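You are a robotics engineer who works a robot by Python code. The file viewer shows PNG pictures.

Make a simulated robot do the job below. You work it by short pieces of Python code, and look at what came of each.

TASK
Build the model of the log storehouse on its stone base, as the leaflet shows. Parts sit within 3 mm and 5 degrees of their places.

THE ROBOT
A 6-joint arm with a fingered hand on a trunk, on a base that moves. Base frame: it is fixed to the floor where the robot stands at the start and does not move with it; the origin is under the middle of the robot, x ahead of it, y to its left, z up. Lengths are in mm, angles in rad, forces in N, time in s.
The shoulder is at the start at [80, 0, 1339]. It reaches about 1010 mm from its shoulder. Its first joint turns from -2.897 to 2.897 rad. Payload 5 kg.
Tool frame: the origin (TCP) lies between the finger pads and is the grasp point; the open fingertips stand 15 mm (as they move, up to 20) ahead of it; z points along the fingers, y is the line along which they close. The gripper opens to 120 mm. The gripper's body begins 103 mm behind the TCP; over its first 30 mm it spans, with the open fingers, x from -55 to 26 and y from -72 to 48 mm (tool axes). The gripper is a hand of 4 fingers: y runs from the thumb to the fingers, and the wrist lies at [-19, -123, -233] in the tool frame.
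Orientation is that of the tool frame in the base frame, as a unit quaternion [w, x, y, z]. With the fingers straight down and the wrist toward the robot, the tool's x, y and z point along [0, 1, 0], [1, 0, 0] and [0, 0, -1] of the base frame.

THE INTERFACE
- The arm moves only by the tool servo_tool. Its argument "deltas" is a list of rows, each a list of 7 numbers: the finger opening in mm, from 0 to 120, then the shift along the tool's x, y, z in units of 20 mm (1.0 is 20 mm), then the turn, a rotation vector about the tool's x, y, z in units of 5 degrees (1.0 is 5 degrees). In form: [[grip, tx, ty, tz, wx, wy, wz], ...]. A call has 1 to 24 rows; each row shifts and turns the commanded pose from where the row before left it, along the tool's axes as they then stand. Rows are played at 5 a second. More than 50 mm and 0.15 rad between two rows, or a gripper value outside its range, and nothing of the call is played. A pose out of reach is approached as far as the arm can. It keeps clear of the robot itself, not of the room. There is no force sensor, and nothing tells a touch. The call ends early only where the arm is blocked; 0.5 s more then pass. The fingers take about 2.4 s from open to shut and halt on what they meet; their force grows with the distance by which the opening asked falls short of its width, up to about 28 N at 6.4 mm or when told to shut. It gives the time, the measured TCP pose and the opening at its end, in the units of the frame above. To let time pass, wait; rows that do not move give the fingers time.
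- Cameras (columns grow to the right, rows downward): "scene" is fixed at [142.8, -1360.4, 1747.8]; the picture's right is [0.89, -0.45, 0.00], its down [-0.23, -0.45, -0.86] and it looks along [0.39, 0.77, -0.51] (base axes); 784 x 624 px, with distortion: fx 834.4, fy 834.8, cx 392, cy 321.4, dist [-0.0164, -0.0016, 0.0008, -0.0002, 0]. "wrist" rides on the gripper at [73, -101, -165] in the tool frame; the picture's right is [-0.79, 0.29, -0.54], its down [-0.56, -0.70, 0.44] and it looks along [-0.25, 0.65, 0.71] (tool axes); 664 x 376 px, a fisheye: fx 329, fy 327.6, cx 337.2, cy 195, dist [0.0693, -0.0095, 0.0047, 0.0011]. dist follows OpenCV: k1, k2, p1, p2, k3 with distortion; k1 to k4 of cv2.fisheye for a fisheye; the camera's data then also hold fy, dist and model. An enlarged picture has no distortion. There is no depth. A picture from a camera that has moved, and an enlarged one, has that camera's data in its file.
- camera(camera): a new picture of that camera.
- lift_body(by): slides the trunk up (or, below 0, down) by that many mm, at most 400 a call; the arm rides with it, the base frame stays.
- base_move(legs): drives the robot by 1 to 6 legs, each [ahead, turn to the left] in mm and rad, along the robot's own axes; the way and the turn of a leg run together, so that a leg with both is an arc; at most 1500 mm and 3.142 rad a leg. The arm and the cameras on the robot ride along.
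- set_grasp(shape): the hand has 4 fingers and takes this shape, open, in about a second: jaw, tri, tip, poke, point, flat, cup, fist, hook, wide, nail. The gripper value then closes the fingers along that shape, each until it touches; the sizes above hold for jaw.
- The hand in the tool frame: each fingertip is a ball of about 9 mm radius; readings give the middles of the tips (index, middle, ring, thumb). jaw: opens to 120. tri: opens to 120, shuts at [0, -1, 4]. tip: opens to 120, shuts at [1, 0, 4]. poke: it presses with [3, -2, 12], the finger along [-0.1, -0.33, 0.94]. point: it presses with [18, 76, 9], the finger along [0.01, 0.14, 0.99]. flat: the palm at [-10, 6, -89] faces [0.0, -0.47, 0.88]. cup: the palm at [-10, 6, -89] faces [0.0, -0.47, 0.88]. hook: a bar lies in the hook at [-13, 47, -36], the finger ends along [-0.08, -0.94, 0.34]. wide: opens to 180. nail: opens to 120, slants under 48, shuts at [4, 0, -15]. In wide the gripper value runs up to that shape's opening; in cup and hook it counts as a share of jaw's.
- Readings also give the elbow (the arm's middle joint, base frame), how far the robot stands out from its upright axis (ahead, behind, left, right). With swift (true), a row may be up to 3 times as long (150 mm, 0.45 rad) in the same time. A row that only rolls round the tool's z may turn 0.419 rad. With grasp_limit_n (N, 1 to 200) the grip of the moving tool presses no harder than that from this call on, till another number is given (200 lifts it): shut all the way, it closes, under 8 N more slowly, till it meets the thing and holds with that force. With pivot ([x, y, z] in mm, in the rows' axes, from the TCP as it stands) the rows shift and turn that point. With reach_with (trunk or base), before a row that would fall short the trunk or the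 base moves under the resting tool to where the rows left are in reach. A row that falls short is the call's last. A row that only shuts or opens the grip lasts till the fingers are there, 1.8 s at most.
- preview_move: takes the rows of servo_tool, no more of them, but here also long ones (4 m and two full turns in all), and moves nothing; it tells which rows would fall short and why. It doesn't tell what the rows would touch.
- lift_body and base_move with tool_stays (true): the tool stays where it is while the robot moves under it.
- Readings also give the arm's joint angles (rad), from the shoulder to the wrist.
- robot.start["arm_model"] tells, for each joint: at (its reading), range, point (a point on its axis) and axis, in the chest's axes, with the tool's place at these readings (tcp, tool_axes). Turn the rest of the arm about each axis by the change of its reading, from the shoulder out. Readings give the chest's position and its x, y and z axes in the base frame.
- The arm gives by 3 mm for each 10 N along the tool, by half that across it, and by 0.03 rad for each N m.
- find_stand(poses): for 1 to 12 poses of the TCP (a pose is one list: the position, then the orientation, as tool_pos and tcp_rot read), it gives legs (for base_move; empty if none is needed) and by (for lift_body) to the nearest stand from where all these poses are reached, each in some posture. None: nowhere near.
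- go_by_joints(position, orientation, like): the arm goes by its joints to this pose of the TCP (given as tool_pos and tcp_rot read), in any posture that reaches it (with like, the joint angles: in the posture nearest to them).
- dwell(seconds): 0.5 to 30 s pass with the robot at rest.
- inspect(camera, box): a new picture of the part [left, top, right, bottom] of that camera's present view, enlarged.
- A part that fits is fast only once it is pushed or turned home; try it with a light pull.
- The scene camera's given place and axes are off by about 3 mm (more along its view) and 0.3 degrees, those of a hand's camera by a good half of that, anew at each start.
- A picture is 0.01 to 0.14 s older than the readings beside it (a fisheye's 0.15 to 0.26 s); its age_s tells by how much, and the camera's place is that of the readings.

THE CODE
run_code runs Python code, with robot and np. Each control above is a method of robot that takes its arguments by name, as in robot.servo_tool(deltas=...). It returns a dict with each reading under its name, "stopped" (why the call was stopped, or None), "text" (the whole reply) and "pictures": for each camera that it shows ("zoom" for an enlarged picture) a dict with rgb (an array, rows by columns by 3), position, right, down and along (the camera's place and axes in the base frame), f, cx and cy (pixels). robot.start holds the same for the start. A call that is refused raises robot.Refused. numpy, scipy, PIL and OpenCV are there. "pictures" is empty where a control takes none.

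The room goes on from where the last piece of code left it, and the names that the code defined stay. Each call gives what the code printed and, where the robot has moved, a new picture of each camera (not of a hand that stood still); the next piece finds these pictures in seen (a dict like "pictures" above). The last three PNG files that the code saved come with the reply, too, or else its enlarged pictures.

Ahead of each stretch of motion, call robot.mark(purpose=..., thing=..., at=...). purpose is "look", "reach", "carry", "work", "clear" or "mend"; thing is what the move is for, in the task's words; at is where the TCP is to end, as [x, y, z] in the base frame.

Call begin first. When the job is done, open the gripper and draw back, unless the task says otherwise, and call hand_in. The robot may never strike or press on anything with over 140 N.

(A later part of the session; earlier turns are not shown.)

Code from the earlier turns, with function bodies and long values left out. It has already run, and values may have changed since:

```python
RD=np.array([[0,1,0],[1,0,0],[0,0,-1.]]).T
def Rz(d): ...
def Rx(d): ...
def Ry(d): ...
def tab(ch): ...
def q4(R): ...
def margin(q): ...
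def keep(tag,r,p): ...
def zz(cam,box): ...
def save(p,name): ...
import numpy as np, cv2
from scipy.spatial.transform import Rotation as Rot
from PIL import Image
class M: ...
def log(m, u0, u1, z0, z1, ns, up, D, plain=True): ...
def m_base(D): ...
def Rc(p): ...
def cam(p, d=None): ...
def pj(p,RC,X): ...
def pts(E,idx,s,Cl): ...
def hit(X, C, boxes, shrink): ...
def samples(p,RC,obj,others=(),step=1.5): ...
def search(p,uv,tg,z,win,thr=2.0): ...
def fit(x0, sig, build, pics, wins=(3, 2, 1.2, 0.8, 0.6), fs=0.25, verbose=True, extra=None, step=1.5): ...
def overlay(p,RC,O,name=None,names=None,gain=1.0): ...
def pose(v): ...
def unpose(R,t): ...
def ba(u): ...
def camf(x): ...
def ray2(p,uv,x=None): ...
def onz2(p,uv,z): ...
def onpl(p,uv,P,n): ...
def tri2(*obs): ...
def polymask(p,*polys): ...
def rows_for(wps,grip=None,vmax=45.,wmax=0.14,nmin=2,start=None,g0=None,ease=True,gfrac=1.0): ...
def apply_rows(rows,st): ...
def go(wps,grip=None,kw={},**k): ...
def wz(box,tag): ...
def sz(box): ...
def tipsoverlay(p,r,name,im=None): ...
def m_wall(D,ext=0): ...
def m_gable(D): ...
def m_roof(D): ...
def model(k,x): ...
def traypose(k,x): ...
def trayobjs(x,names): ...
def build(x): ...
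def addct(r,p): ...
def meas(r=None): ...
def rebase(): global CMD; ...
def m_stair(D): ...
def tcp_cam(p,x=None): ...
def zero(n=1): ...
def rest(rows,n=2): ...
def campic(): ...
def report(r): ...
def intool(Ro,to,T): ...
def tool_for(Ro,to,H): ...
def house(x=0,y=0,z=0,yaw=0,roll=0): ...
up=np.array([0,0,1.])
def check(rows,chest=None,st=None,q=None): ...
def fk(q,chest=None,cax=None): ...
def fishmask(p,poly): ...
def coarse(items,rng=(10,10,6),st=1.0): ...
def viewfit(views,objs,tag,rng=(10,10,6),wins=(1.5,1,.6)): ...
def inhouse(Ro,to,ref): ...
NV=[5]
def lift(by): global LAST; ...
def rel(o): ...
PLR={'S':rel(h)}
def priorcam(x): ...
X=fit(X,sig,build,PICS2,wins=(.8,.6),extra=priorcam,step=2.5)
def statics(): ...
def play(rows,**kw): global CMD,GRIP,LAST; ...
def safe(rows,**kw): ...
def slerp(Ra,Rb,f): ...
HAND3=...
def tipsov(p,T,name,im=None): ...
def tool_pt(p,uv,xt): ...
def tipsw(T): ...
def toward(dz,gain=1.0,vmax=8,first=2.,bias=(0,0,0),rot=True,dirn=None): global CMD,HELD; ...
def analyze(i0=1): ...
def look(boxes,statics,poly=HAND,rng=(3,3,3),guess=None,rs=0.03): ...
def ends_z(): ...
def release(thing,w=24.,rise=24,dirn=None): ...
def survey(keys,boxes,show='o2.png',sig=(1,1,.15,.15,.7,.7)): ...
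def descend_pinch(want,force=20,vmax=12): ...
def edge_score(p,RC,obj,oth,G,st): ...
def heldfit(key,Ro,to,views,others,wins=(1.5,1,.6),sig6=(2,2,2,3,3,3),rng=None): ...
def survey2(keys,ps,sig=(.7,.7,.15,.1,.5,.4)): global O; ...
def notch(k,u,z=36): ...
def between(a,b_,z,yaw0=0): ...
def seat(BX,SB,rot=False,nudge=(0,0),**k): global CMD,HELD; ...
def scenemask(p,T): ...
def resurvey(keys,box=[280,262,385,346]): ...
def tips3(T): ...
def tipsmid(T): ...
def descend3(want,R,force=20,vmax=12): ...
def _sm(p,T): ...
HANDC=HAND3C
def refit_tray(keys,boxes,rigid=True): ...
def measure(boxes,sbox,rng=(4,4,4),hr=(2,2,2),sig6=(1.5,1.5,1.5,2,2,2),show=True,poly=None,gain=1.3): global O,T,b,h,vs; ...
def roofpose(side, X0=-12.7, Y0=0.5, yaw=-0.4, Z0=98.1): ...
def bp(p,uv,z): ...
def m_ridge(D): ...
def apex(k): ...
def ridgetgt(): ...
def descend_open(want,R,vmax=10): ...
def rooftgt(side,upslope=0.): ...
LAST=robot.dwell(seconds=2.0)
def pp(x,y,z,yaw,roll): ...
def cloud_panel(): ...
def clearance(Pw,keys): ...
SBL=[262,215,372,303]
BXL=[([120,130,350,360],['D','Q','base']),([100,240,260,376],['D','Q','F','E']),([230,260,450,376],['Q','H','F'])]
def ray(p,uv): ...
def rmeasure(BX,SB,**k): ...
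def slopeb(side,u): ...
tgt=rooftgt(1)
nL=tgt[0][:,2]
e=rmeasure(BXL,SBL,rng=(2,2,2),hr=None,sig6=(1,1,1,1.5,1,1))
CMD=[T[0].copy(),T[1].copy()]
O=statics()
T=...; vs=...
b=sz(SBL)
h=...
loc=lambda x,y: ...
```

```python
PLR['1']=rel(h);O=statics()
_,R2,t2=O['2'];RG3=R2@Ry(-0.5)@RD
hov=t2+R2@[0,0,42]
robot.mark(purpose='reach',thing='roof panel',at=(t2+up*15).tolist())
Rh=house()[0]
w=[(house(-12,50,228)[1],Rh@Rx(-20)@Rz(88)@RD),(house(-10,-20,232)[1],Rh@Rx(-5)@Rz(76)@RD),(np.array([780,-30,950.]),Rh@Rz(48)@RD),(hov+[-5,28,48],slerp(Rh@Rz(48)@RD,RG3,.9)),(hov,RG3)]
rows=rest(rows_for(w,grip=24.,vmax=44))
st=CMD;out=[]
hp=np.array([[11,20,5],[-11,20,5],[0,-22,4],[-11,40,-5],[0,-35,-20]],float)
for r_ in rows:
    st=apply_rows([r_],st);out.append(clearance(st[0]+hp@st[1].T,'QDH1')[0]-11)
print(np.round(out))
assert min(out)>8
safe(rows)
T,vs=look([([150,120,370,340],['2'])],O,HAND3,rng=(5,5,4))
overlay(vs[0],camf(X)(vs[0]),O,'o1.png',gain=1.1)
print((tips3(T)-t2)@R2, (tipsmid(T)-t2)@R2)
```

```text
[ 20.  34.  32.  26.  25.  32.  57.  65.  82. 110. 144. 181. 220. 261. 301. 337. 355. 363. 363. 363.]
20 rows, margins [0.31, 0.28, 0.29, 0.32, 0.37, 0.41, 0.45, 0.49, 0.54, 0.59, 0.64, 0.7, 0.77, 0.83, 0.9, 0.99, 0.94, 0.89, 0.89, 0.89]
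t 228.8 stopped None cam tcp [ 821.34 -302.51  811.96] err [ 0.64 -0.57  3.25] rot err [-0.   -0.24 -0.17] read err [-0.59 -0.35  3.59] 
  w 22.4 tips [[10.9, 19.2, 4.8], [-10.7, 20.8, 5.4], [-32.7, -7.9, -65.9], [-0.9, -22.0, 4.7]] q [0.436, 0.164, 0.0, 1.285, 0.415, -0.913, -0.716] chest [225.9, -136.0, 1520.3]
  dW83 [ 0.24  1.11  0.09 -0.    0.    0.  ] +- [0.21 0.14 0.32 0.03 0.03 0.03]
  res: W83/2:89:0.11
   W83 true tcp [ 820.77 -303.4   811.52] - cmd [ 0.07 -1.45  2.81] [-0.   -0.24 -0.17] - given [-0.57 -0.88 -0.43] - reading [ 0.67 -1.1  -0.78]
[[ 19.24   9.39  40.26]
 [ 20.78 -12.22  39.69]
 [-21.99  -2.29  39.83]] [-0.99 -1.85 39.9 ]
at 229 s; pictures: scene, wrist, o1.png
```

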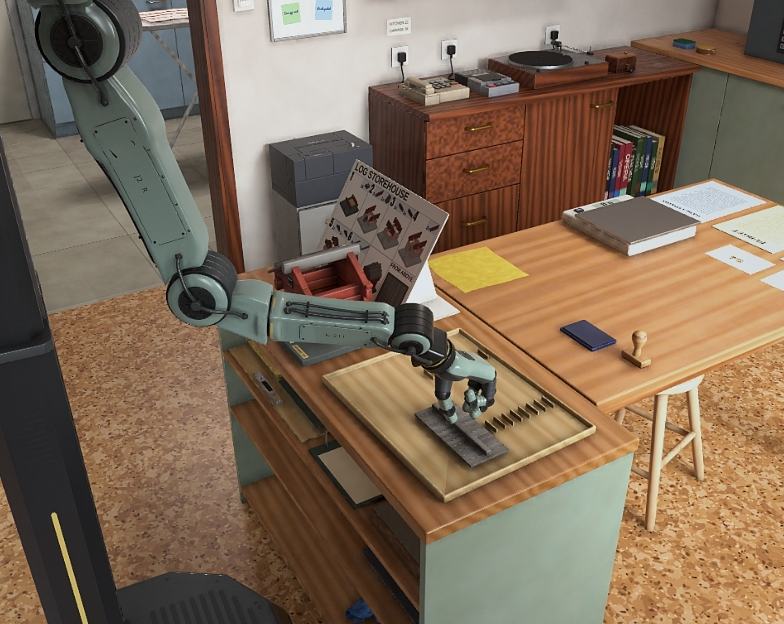

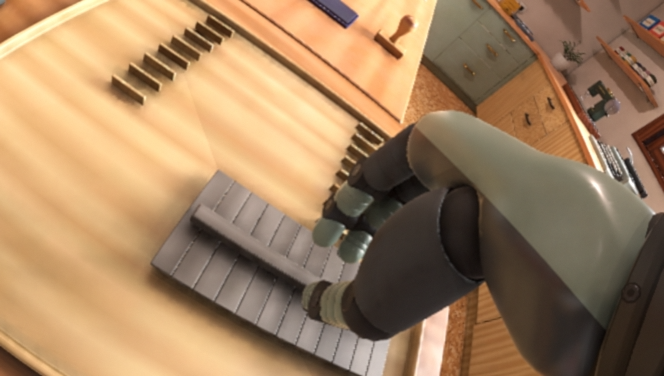

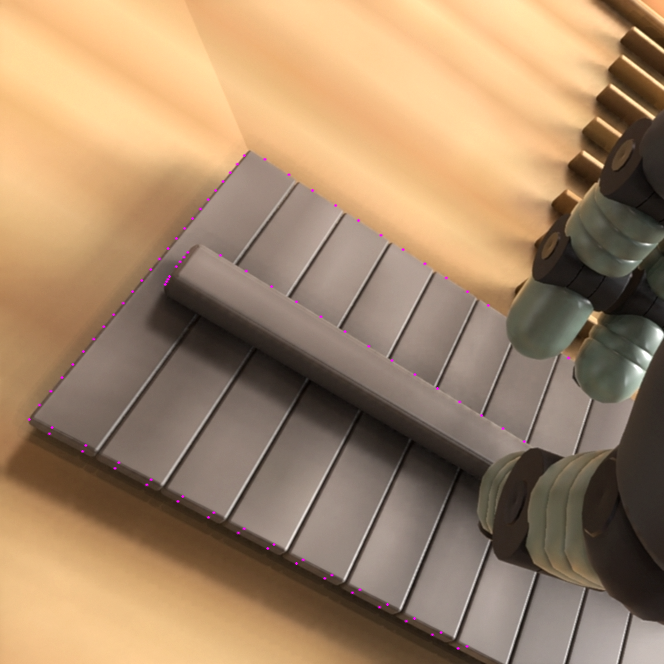

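```python
CMD=[T[0].copy(),T[1].copy()]
RG3=R2@Ry(-0.8)@RD
pe=t2+R2@[0.0,0,14.6]
play(rest(rows_for([(np.r_[pe[:2],CMD[0][2]-6],RG3),(pe,RG3)],vmax=10)))
T,vs=look([([150,120,370,340],['2'])],O,HAND3,rng=(3,3,3))
print((T[0]-t2)@R2,(tips3(T)-t2)@R2, (tipsmid(T)-t2)@R2)
b=sz([425,385,495,441]);tipsov(b,T,'o2.png')
```

```text
t 230.3 stopped None cam tcp [ 821.36 -300.14  782.99] err [0.67 1.81 1.68] rot err [-0.12  0.15 -0.09] read err [0.71 1.35 1.39] 
  w 22.7 tips [[10.9, 19.2, 4.8], [-10.7, 20.8, 5.4], [-32.7, -7.9, -65.9], [-0.9, -22.0, 4.7]] q [0.431, 0.188, 0.0, 1.161, 0.445, -0.822, -0.763] chest [226.0, -135.5, 1519.0]
  dW84 [1.07 0.59 0.7  0.   0.   0.  ] +- [0.18 0.12 0.28 0.03 0.03 0.03]
  res: W84/2:89:0.08
   W84 true tcp [ 821.85 -301.45  782.82] - cmd [1.15 0.49 1.51] [-0.12  0.14 -0.09] - given [ 0.48 -1.32 -0.17] - reading [ 0.45 -0.85  0.12]
[ 1.19  0.39 16.11] [[ 20.46  11.25  11.51]
 [ 22.03 -10.35  10.97]
 [-20.75  -0.48  11.17]] [ 0.25 -0.02 11.2 ]
at 230 s; pictures: scene, wrist, o2.png
```

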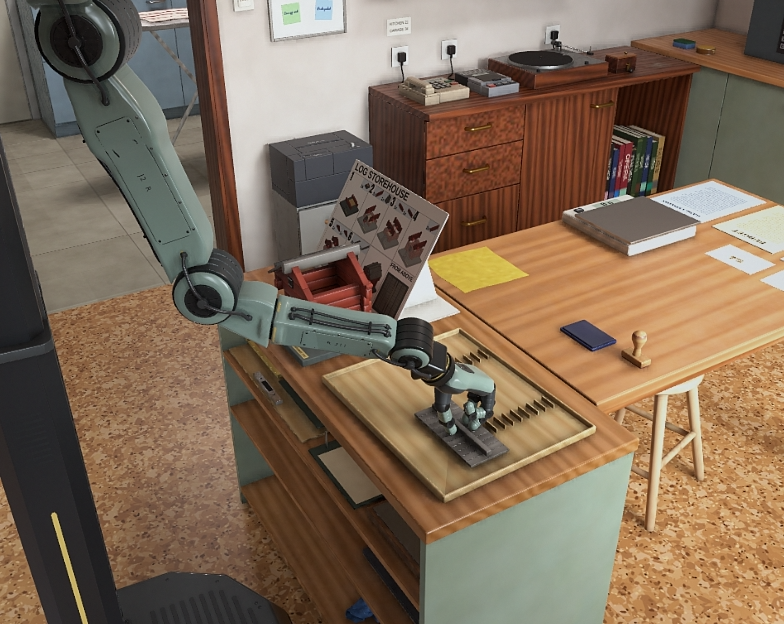

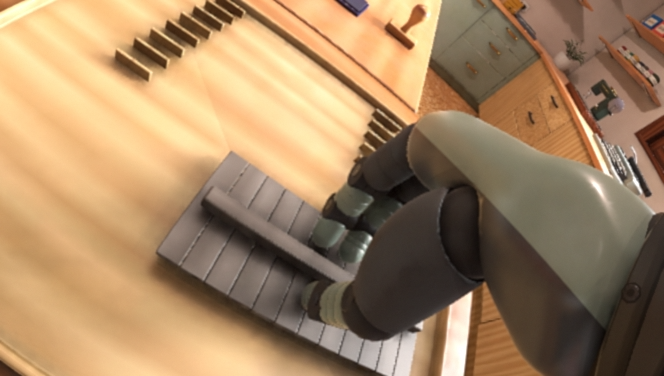

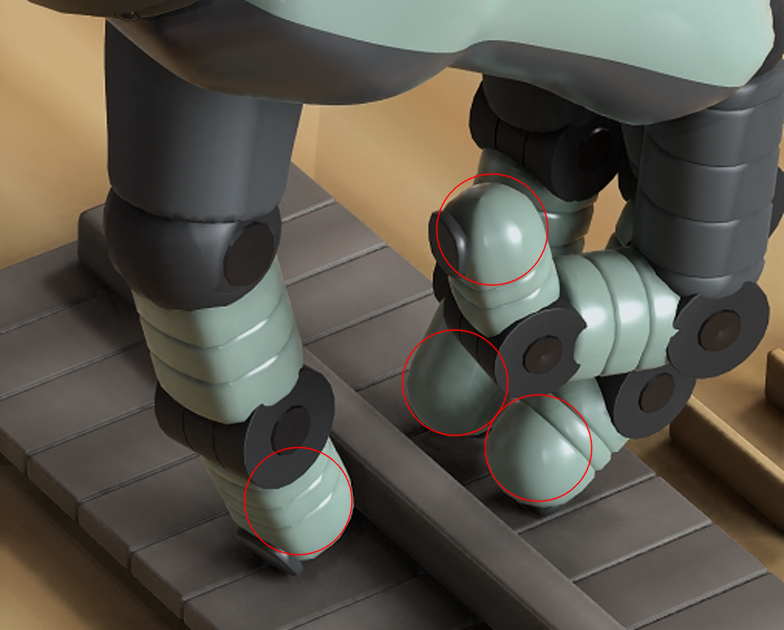

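```python
play([[0.,0,0,0,0,0,0]],grasp_limit_n=12)
assert 4<LAST['opening']<10 if 'opening' in LAST else True
KEY='2';CMD=[T[0].copy(),T[1].copy()];HELD=intool(R2,t2,T);tgt=(R2,t2)
tR=rooftgt(-1);Tq=tool_for(tR[0],tR[1],HELD)
robot.mark(purpose='carry',thing='roof panel',at=Tq[0].tolist())
play(rest(rows_for([(CMD[0]+up*24,CMD[1])],vmax=8,ease=False)))
# no fixed part in the hand camera's view here: the panel is fitted in the hand's frame, from the commanded pose
tag='W%d'%NV[0];NV[0]+=1
p=wz([150,120,370,340],tag);fishmask(p,HANDC);X['d'+tag]=np.zeros(6);T0=tcp_cam(p)
X['d'+tag][:3]=camf(X)(p)[0]@(CMD[0]-T0[0]);T=tcp_cam(p)
h=heldfit('2',T[1]@HELD[0],T[0]+T[1]@HELD[1],[p],{},sig6=(1.5,1.5,1.5,2,2,2),rng=(2,2,2))
print((tips3(T)-h[2])@h[1]);H2=intool(h[1],h[2],T);print('in-hand change',H2[1]-HELD[1],np.degrees(Rot.from_matrix(H2[0]@HELD[0].T).as_rotvec()))
O['2']=h;overlay(p,camf(X)(p),O,'o1.png',gain=1.1);b=sz([405,375,515,463]);overlay(b,camf(X)(b),O,'o2.png',gain=1.1)
```

```text
t 231.8 stopped None cam tcp [ 822.42 -299.4   782.21] err [1.73 2.55 0.9 ] rot err [-0.09 -0.04 -0.07] read err [1.11 1.35 1.09] 
  w 7.8 tips [[12.0, 11.6, 5.3], [-11.9, 11.9, 4.8], [-33.8, -8.6, -71.1], [-0.3, -14.8, 3.2]] q [0.431, 0.188, 0.0, 1.161, 0.447, -0.819, -0.766] chest [226.2, -135.6, 1518.9]
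t 233.0 stopped None cam tcp [ 822.01 -298.99  804.66] err [ 0.16  2.46 -2.17] rot err [ 0.06 -0.07  0.04] read err [-1.75  1.85 -3.52] 
  w 6.7 tips [[11.6, 11.4, 5.0], [-10.4, 12.4, 4.4], [-33.4, -6.0, -76.6], [-0.3, -14.8, 3.2]] q [0.429, 0.168, 0.0, 1.253, 0.419, -0.883, -0.723] chest [227.2, -134.5, 1519.5]
  hv [-0.08 -0.14  1.07 -1.48  0.47 -0.44] +- [0.26 0.09 0.62 0.34 0.33 0.14]
  res: W85/h:81:0.06
[[ 13.03  11.66  11.52]
 [ 14.15 -10.33  12.21]
 [-13.13  -0.4   12.79]]
in-hand change [ 0.42 -0.57  0.17] [0.6  0.06 0.45]
at 233 s; pictures: scene, wrist, o1.png, o2.png
```

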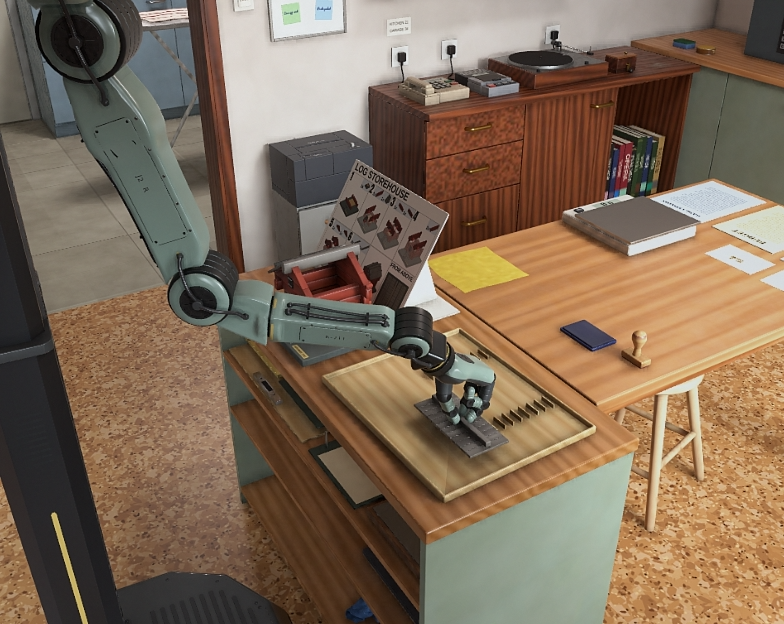

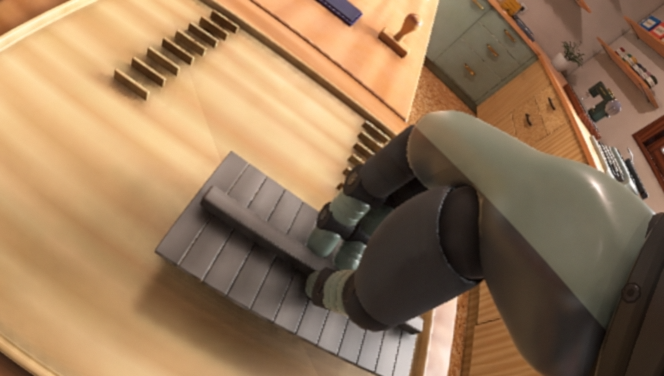

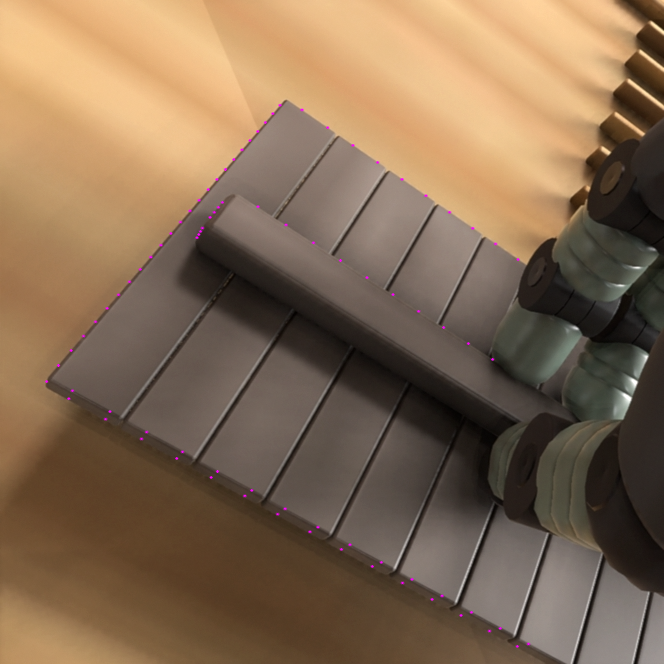

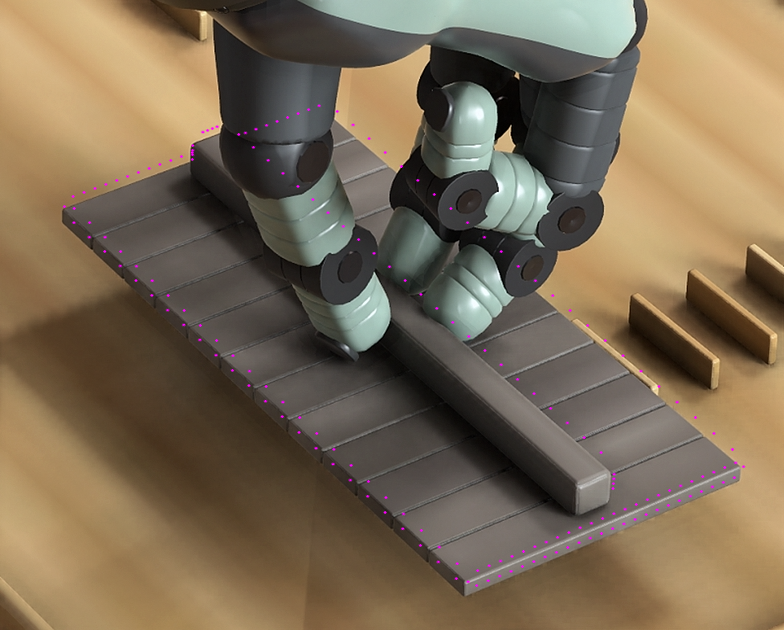

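```python
HELD=H2;O=statics()
tgt=rooftgt(-1);nR=tgt[0][:,2];print(rel(('x',)+tuple(tgt)))
Tq=tool_for(tgt[0],tgt[1],HELD)
w=[pp(22,-440,95,12,0),pp(0,-270,185,55,14),pp(-11,-135,210,86,30),(Tq[0]+nR*46+up*2,Tq[1]),(Tq[0]+nR*28,Tq[1])]
rows=rest(rows_for(w,vmax=36,wmax=.12))
st=CMD;out=[]
for r_ in rows:
    st=apply_rows([r_],st);out.append(clearance(cloud_panel()@(st[1]@HELD[0]).T+st[0]+st[1]@HELD[1],'QDHBF1')[0])
print(out);assert min(out[:-3])>15
safe(rows)
SBR=[275,225,385,313];b=sz(SBR)
```

```text
(array([[ 0.  , -1.  , -0.  ],
       [ 0.83,  0.  , -0.55],
       [ 0.55,  0.  ,  0.83]]), array([-13.11, -49.73, 154.32]))
[283.1, 261.3, 240.6, 214.2, 190.6, 171.0, 154.6, 133.8, 118.5, 106.6, 96.8, 91.7, 89.1, 84.5, 72.0, 45.8, 24.5, 14.1, 14.1, 14.1]
20 rows, margins [0.96, 0.93, 0.82, 0.74, 0.66, 0.59, 0.52, 0.45, 0.39, 0.35, 0.33, 0.31, 0.29, 0.26, 0.27, 0.32, 0.35, 0.37, 0.37, 0.37]
t 237.1 stopped None cam tcp [744.67  93.28 956.83] err [-2.66  0.96 -3.04] rot err [-0.04  0.14  0.18] read err [-0.72  0.18 -2.17] 
  w 6.6 tips [[11.6, 11.4, 5.0], [-10.4, 12.4, 4.4], [-33.4, -6.0, -76.6], [-0.3, -14.8, 3.2]] q [-0.026, 0.258, 0.0, 1.258, 1.246, -1.635, -1.651] chest [227.0, -134.3, 1519.5]
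at 237 s; pictures: scene, wrist, 772_zoom.png
```

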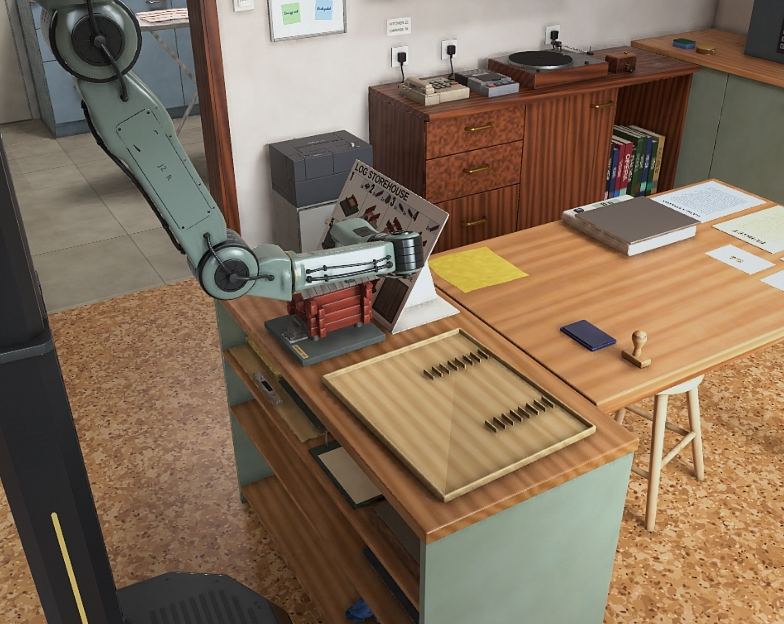

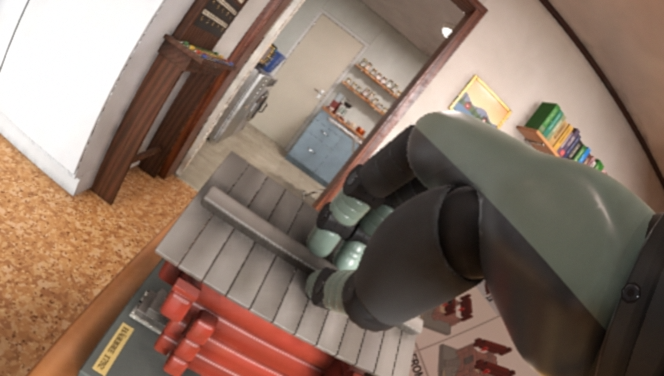

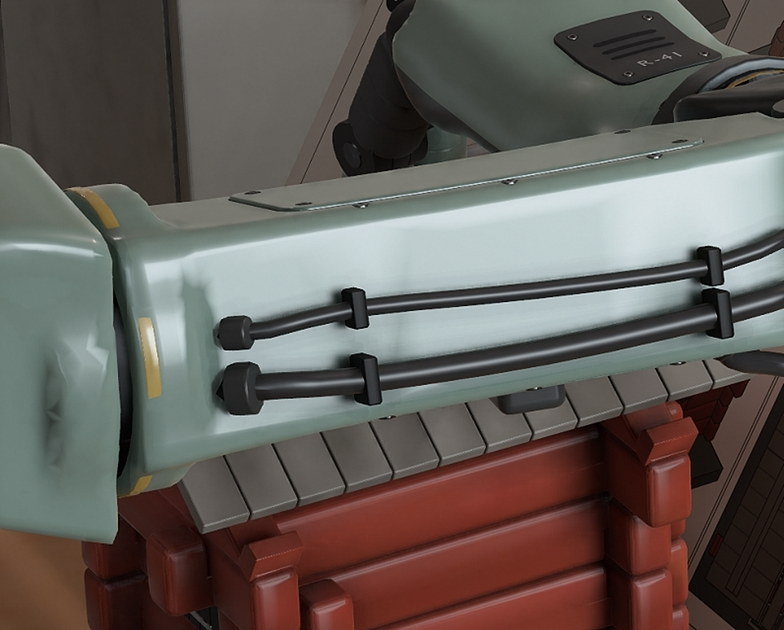

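```python
_scenemask=scenemask
def scenemask(p,T):
    im=cv2.GaussianBlur(p['rgb'].astype(np.float32),(0,0),2);g=((im[...,1]-im[...,0])>5).astype(np.uint8)
    g=cv2.morphologyEx(g,cv2.MORPH_OPEN,np.ones((5,5),np.uint8))
    n,lab,stt,_=cv2.connectedComponentsWithStats(g);g=(lab==1+stt[1:,4].argmax()).astype(np.uint8)
    g=np.maximum.accumulate(g[::-1],0)[::-1];p['mask']=cv2.dilate(np.ascontiguousarray(g),np.ones((21,21),np.uint8))>0
BXR=[([140,130,370,360],['D','F','E','base']),([70,245,230,376],['D','F','E','C','base']),([215,260,445,376],['H','F','G'])]
SBR=[280,255,385,339]
e=rmeasure(BXR,SBR,rng=(5,4,4),hr=(2,2,2))
overlay(vs[1],camf(X)(vs[1]),O,'o3.png',gain=1.1)
H3=intool(h[1],h[2],T);print('in-hand change',H3[1]-HELD[1],np.degrees(Rot.from_matrix(H3[0]@HELD[0].T).as_rotvec()))
```

```text
dW86 [ 1.03  0.37 -1.3  -0.09  0.   -0.06] +- [0.09 0.09 0.13 0.02 0.02 0.02]
  res: W86/D:68:0.14 W86/F:42:0.16 W86/E:36:0.31 W86/base:64:0.23 W86/D:67:0.14 W86/F:29:0.08 W86/E:36:0.27 W86/C:29:0.26 W86/base:164:0.08 W86/H:20:0.30 W86/F:21:0.19
   W86 true tcp [745.7   91.77 957.26] - cmd [-1.62 -0.55 -2.61] [-0.13  0.08  0.13] - given [ 1.03 -1.52  0.43] - reading [-0.9  -0.73 -0.44]
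  hv [ 0.25  0.94 -0.28  0.44 -0.06 -0.57] +- [0.09 0.37 0.25 0.2  0.18 0.24]
  res: W86/h:92:0.09 S/h:60:0.17
offset from place [ -1.27 -16.32  20.65   0.32  -0.    -0.44]
  ends [array([ -1.32, -15.96,  20.61]), array([ -1.32, -16.8 ,  20.61])]
slope frame (x local, y local, normal): [-2.15  1.23 26.24]  corners [[-2.6, 1.5, 26.3], [-1.7, 1.5, 25.7], [-2.6, 1.0, 26.8], [-1.7, 1.0, 26.2]]
in-hand change [-0.47 -0.31 -0.18] [-0.43 -0.41  0.42]
at 237 s; pictures: o1.png, o2.png, o3.png
```

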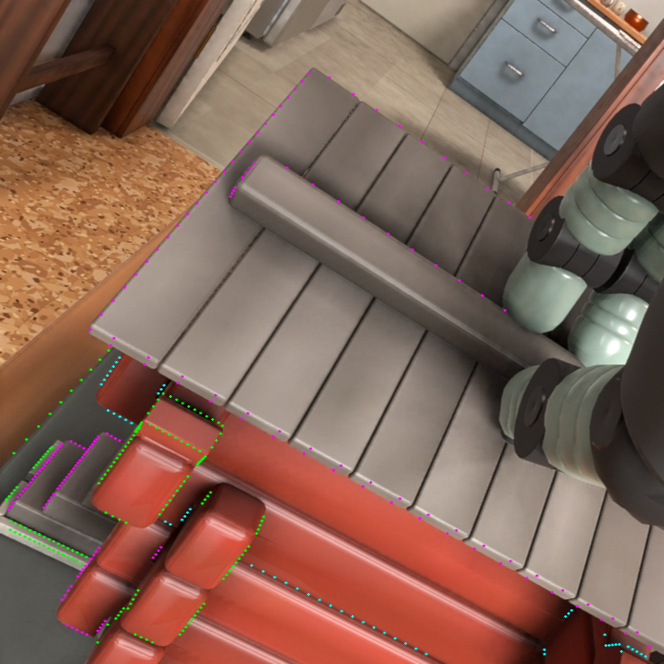

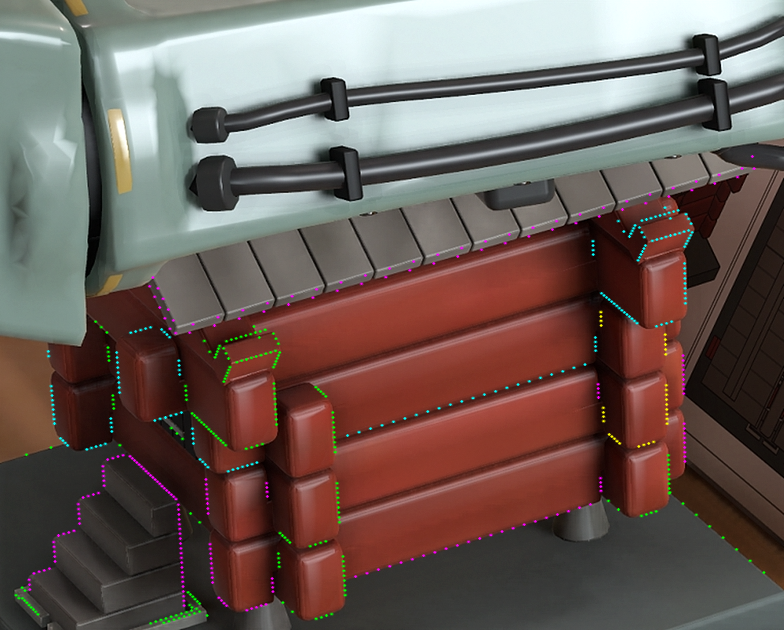

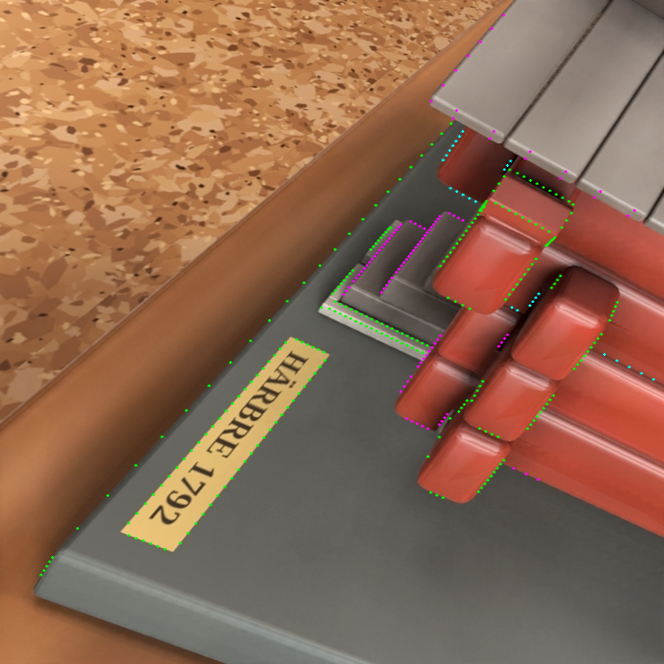

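```python
toward(11.5,vmax=6,first=4,bias=slopeb(-1,1.9),dirn=nR)
e=rmeasure(BXR,SBR,rng=(2,2,2),hr=None,sig6=(.4,.4,.4,.4,.4,.4))
```

```text
t 238.2 stopped None cam tcp [741.54 103.98 947.75] err [-4.54  0.54  0.47] rot err [0.26 0.03 0.1 ] read err [-1.18  2.16  0.23] 
  w 7.0 tips [[11.2, 12.5, 4.7], [-10.4, 12.4, 4.4], [-32.9, -4.4, -77.5], [-0.3, -14.8, 3.2]] q [-0.051, 0.265, 0.0, 1.222, 1.244, -1.611, -1.676] chest [227.2, -134.1, 1519.5]
  dW87 [ 2.29  1.03 -0.6  -0.05  0.06 -0.06] +- [0.09 0.09 0.15 0.02 0.02 0.02]
  res: W87/D:65:0.13 W87/F:35:0.16 W87/E:35:0.25 W87/base:59:0.19 W87/D:66:0.16 W87/F:23:0.09 W87/E:36:0.24 W87/C:27:0.31 W87/base:144:0.09 W87/H:1:0.03 W87/F:18:0.20
   W87 true tcp [744.18 103.04 948.52] - cmd [-1.9  -0.4   1.25] [ 0.24 -0.05  0.04] - given [ 2.64 -0.94  0.77] - reading [-0.72 -2.56  1.02]
  hv [ 0.26 -0.07 -0.11  0.21  0.27 -0.08] +- [0.06 0.2  0.15 0.16 0.11 0.13]
  res: W87/h:92:0.09 S/h:59:0.15
offset from place [-1.68 -5.07 11.79  0.47  0.18 -0.05]
  ends [array([-1.65, -5.1 , 11.91]), array([-1.65, -5.19, 11.56])]
slope frame (x local, y local, normal): [ 2.32  1.67 12.62]  corners [[2.2, 1.8, 12.1], [2.5, 1.8, 12.4], [2.1, 1.6, 12.8], [2.5, 1.6, 13.1]]
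at 238 s; pictures: scene, wrist, o1.png, o2.png
```

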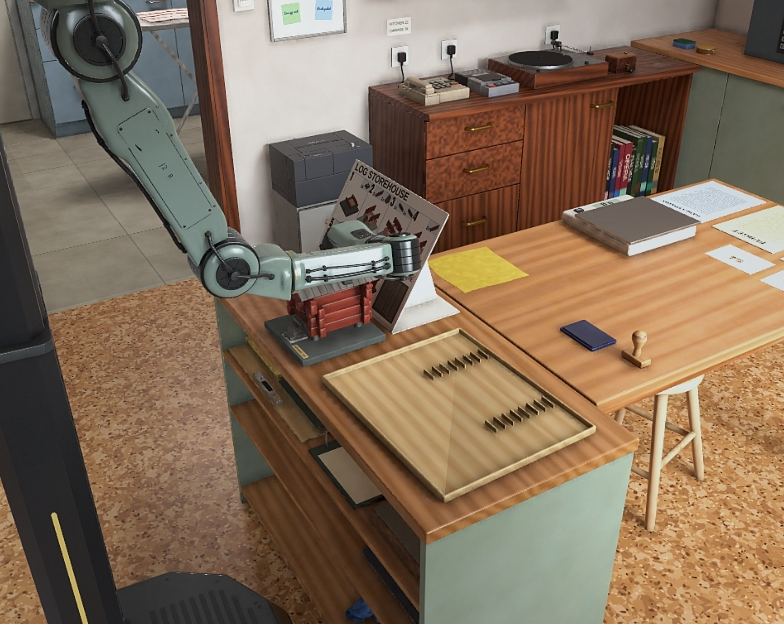

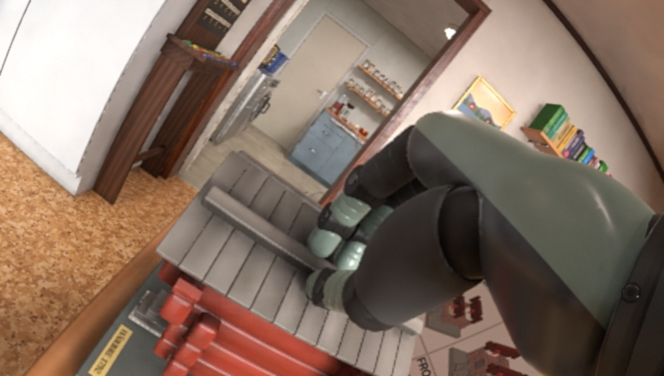

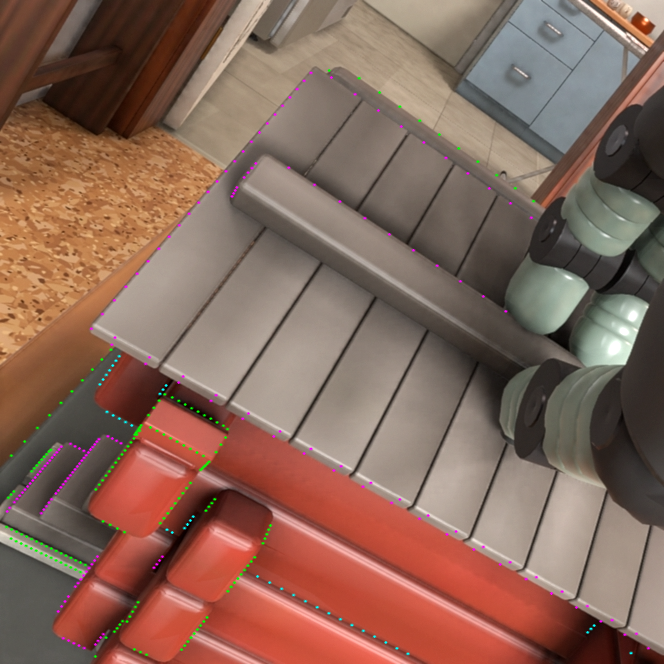

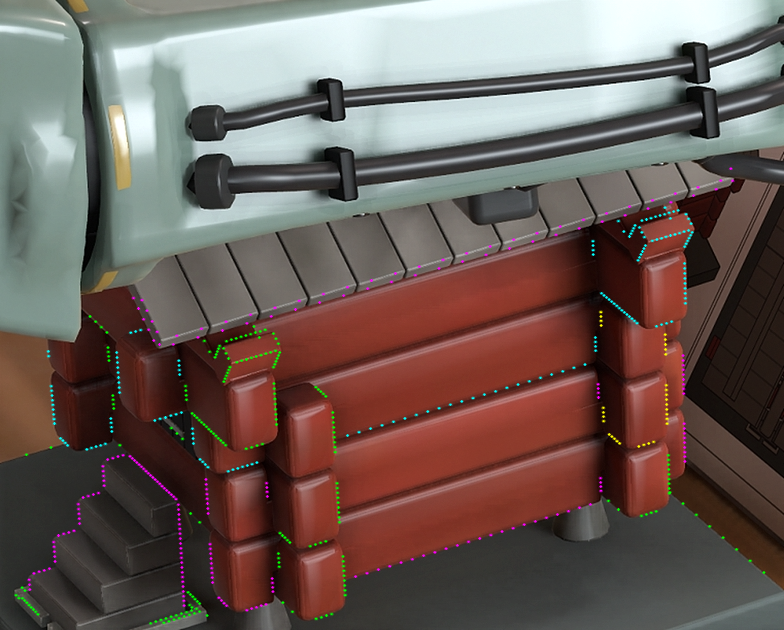

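```python
toward(3.3,vmax=3.,first=1.5,bias=slopeb(-1,1.7)+[.4,0,0],dirn=nR,rot=False)
e=rmeasure(BXR,SBR,rng=(2,2,2),hr=None,sig6=(.4,.4,.4,.4,.4,.4))
```

```text
t 239.5 stopped None cam tcp [745.25 108.41 939.78] err [-0.63  0.56 -0.64] rot err [-0.03  0.09  0.06] read err [ 2.03  1.06 -1.52] 
  w 7.0 tips [[11.2, 12.5, 4.7], [-10.4, 12.4, 4.4], [-32.9, -4.4, -77.5], [-0.3, -14.8, 3.2]] q [-0.061, 0.276, 0.0, 1.182, 1.244, -1.592, -1.7] chest [227.1, -134.2, 1519.5]
  dW88 [ 0.59  0.6   0.24 -0.06  0.07 -0.08] +- [0.09 0.09 0.14 0.02 0.02 0.02]
  res: W88/D:49:0.13 W88/F:32:0.12 W88/E:35:0.30 W88/base:55:0.26 W88/D:50:0.14 W88/F:20:0.07 W88/E:36:0.31 W88/C:28:0.21 W88/base:148:0.08 W88/H:9:0.09 W88/F:17:0.14
   W88 true tcp [746.46 108.38 939.67] - cmd [ 0.59  0.53 -0.75] [-0.05  0.   -0.02] - given [ 1.21 -0.03 -0.11] - reading [-1.44 -0.52  0.77]
  hv [-0.03  0.04  0.08  0.12  0.02  0.04] +- [0.06 0.19 0.14 0.16 0.11 0.13]
  res: W88/h:90:0.06 S/h:61:0.11
offset from place [ 1.    0.1   3.01  0.54  0.19 -0.02]
  ends [array([1.03, 0.03, 3.13]), array([ 1.03, -0.01,  2.76])]
slope frame (x local, y local, normal): [ 1.76 -1.    2.45]  corners [[1.6, -0.9, 1.9], [1.9, -0.9, 2.2], [1.6, -1.1, 2.7], [1.9, -1.1, 3.0]]
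at 240 s; pictures: scene, wrist, o1.png, o2.png
```

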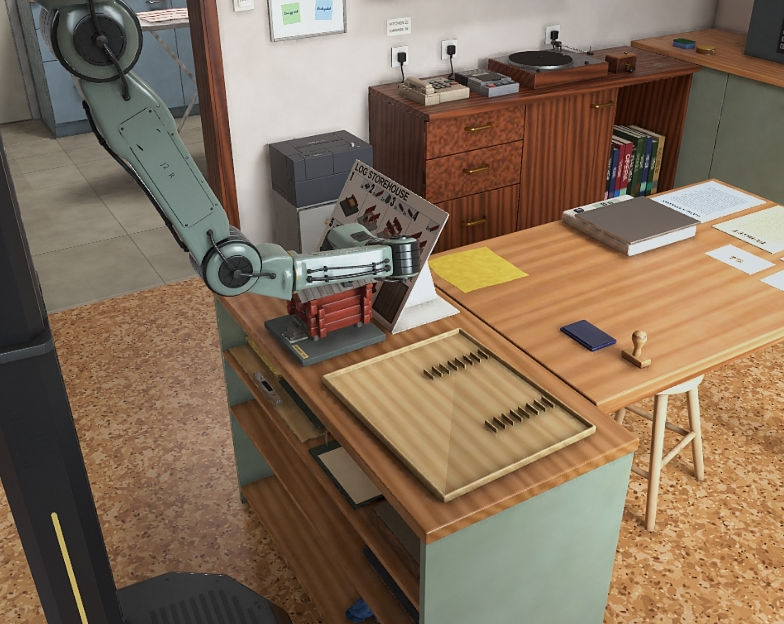

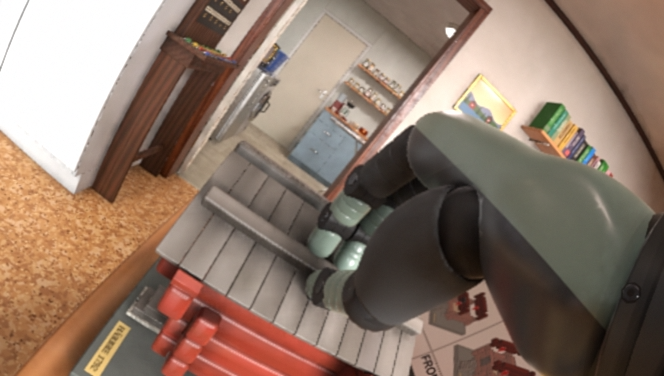

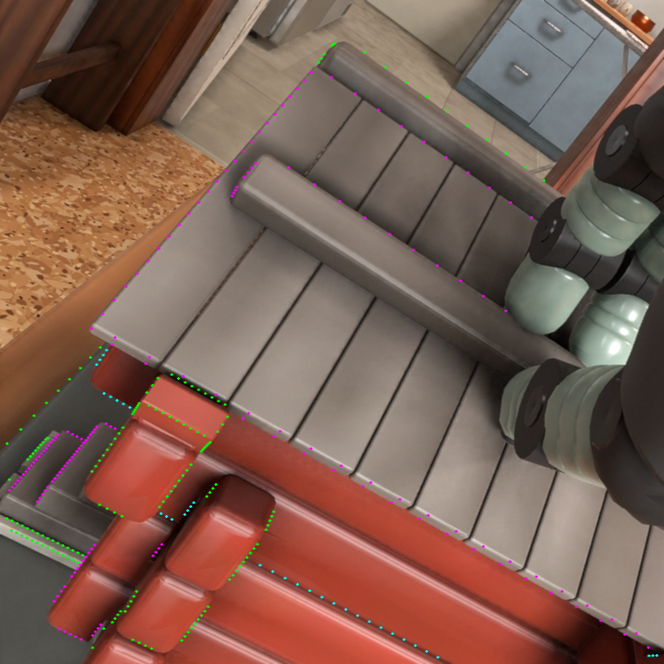

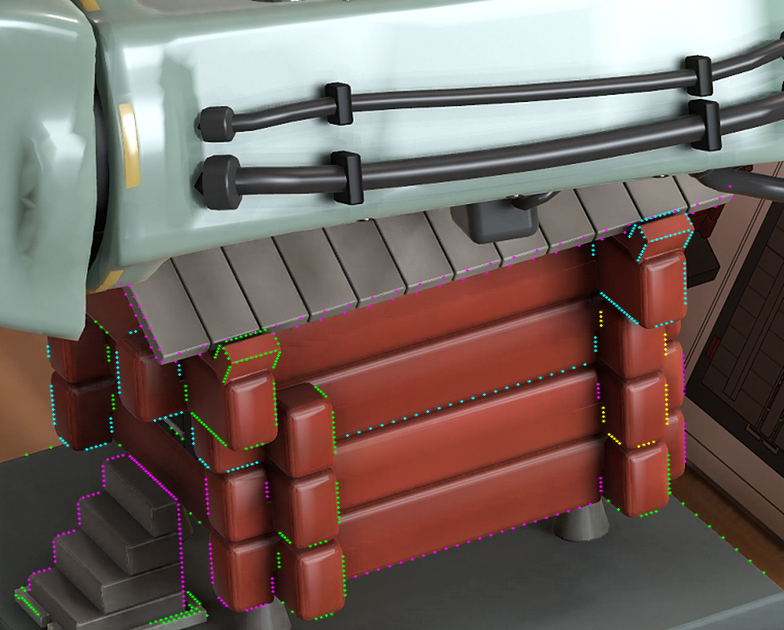

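```python
CMD=[T[0].copy(),T[1].copy()];HELD=intool(h[1],h[2],T)
play(rest(rows_for([(CMD[0]+tgt[0]@[-1.4,.4,-(e[2]-.25)],CMD[1])],vmax=1.6,ease=False)))
e=rmeasure(BXR,SBR,rng=(2,2,2),hr=None,sig6=(.5,.5,.5,.5,.5,.5))
```

```text
t 240.4 stopped None cam tcp [744.55 108.72 937.72] err [-1.5   0.32  0.65] rot err [0.08 0.14 0.11] read err [1.94 1.1  0.23] 
  w 7.0 tips [[11.2, 12.5, 4.7], [-10.4, 12.4, 4.4], [-32.9, -4.4, -77.5], [-0.3, -14.8, 3.2]] q [-0.061, 0.278, 0.0, 1.173, 1.244, -1.59, -1.707] chest [227.2, -134.2, 1519.5]
  dW89 [ 1.2   1.03 -0.01 -0.07  0.07 -0.12] +- [0.08 0.08 0.13 0.02 0.02 0.02]
  res: W89/D:58:0.13 W89/F:30:0.16 W89/E:36:0.34 W89/base:56:0.16 W89/D:58:0.13 W89/F:17:0.07 W89/E:35:0.34 W89/C:29:0.18 W89/base:154:0.11 W89/H:9:0.04 W89/F:17:0.18
   W89 true tcp [746.52 108.32 937.7 ] - cmd [ 0.47 -0.08  0.63] [0.04 0.01 0.04] - given [ 1.97 -0.4  -0.02] - reading [-1.48 -1.18  0.4 ]
  hv [ 0.09 -0.07 -0.07 -0.41 -0.29 -0.16] +- [0.06 0.22 0.16 0.16 0.12 0.15]
  res: W89/h:88:0.07 S/h:56:0.10
offset from place [ 1.13 -0.03  0.97  0.15 -0.06 -0.14]
  ends [array([1.11, 0.08, 0.9 ]), array([ 1.11, -0.19,  1.  ])]
slope frame (x local, y local, normal): [ 0.51 -1.13  0.82]  corners [[0.4, -1.1, 0.9], [0.6, -1.1, 0.6], [0.4, -1.2, 1.1], [0.6, -1.2, 0.8]]
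at 240 s; pictures: scene, wrist, o1.png, o2.png
```

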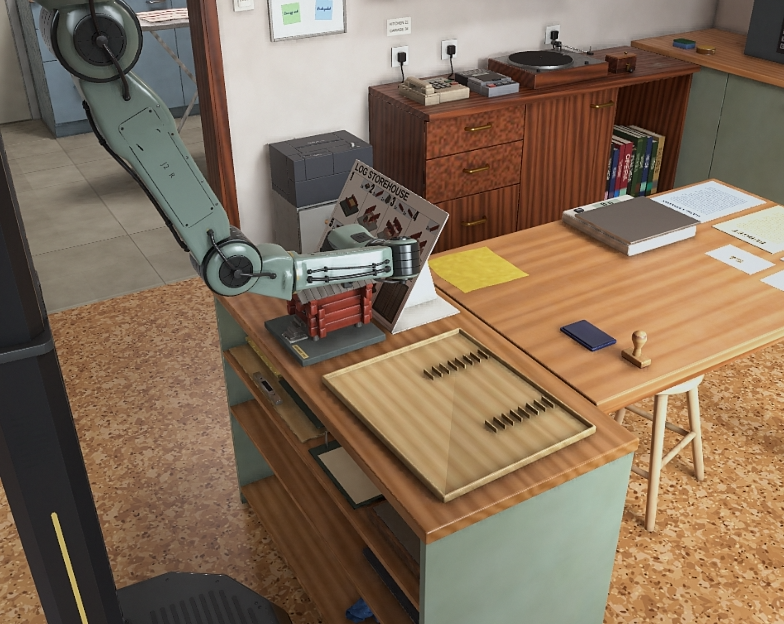

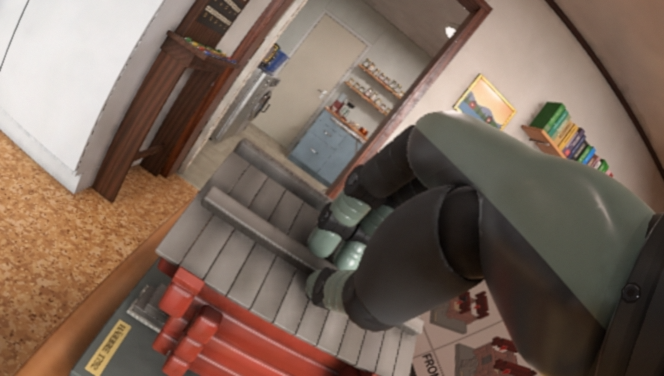

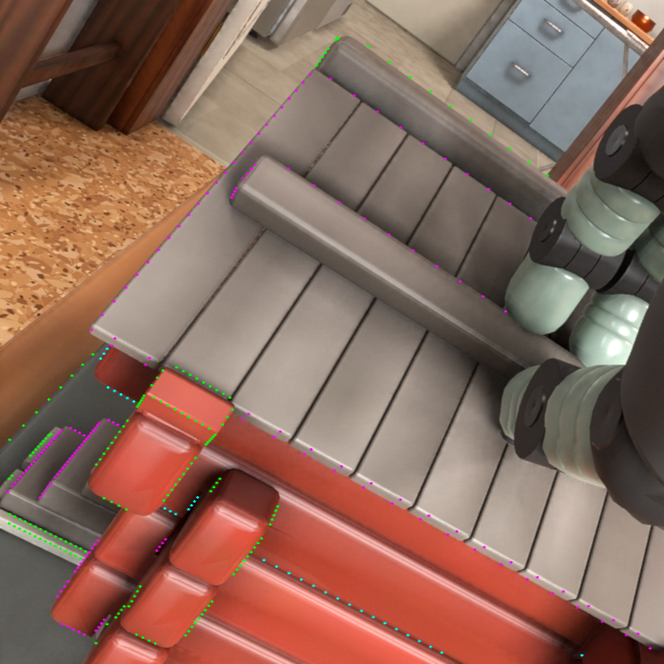

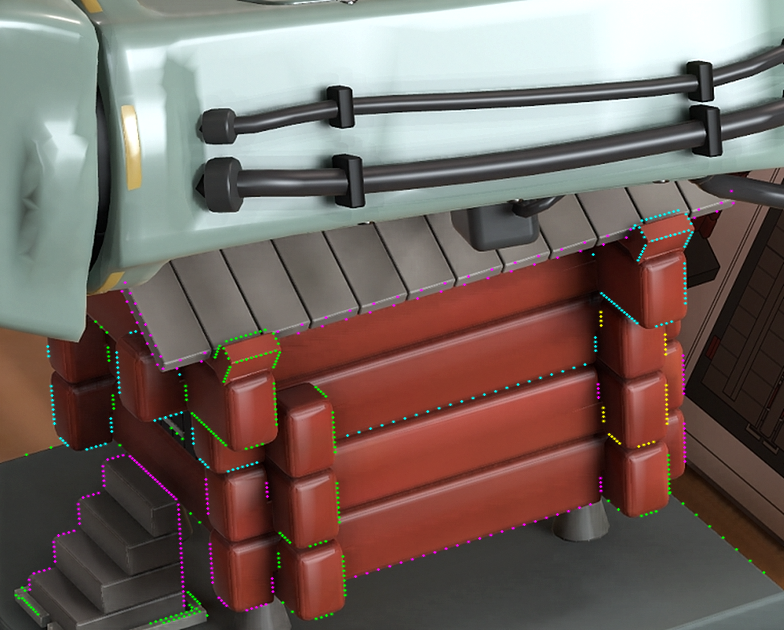

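```python
CMD=[T[0].copy(),T[1].copy()];PLR['2']=rel(h);O=statics()
Rh=house()[0]
pe=house(-70,-60,315)[1];Re=Rh@Rx(8)@Rz(65)@RD
r0=[[21.,0,0,0,0,0,0]]+rows_for([(CMD[0]+nR*22,CMD[1])],vmax=11,ease=False,g0=21.)
s=apply_rows(r0,CMD)
r1=rows_for([(s[0]+nR*25+up*12,s[1]),(pe,Re)],start=s,grip=70.,g0=21.,vmax=36,wmax=.11)
rows=rest(r0+r1);mg=check(rows);print([float(v) for v in mg]);assert min(mg)>.1
robot.mark(purpose='clear',thing='roof panel',at=pe.tolist())
safe(rows)
scenemask=_scenemask
b=sz([255,230,395,342]);overlay(b,camf(X)(b),O,'o2.png',gain=1.15);Image.fromarray(b['rgb']).save('a.png')
```

```text
[0.42, 0.4, 0.39, 0.38, 0.35, 0.33, 0.36, 0.37, 0.37, 0.35, 0.32, 0.29, 0.27, 0.27, 0.27]
15 rows, margins [0.42, 0.4, 0.39, 0.38, 0.35, 0.33, 0.36, 0.37, 0.37, 0.35, 0.32, 0.29, 0.27, 0.27, 0.27]
t 244.4 stopped None cam tcp [ 689.09  101.17 1081.86] err [-0.54  0.48 -0.93] rot err [ 0.03 -0.12 -0.3 ] read err [ 1.47  1.6  -0.59] 
  w 66.5 tips [[10.8, 43.5, 5.6], [-11.1, 42.5, 5.2], [-33.2, -9.2, -66.0], [-1.8, -43.6, 3.1]] q [-0.262, 0.103, 0.0, 2.131, 0.656, -1.735, -0.677] chest [227.1, -134.4, 1519.5]
at 244 s; pictures: scene, wrist, o2.png, a.png
```

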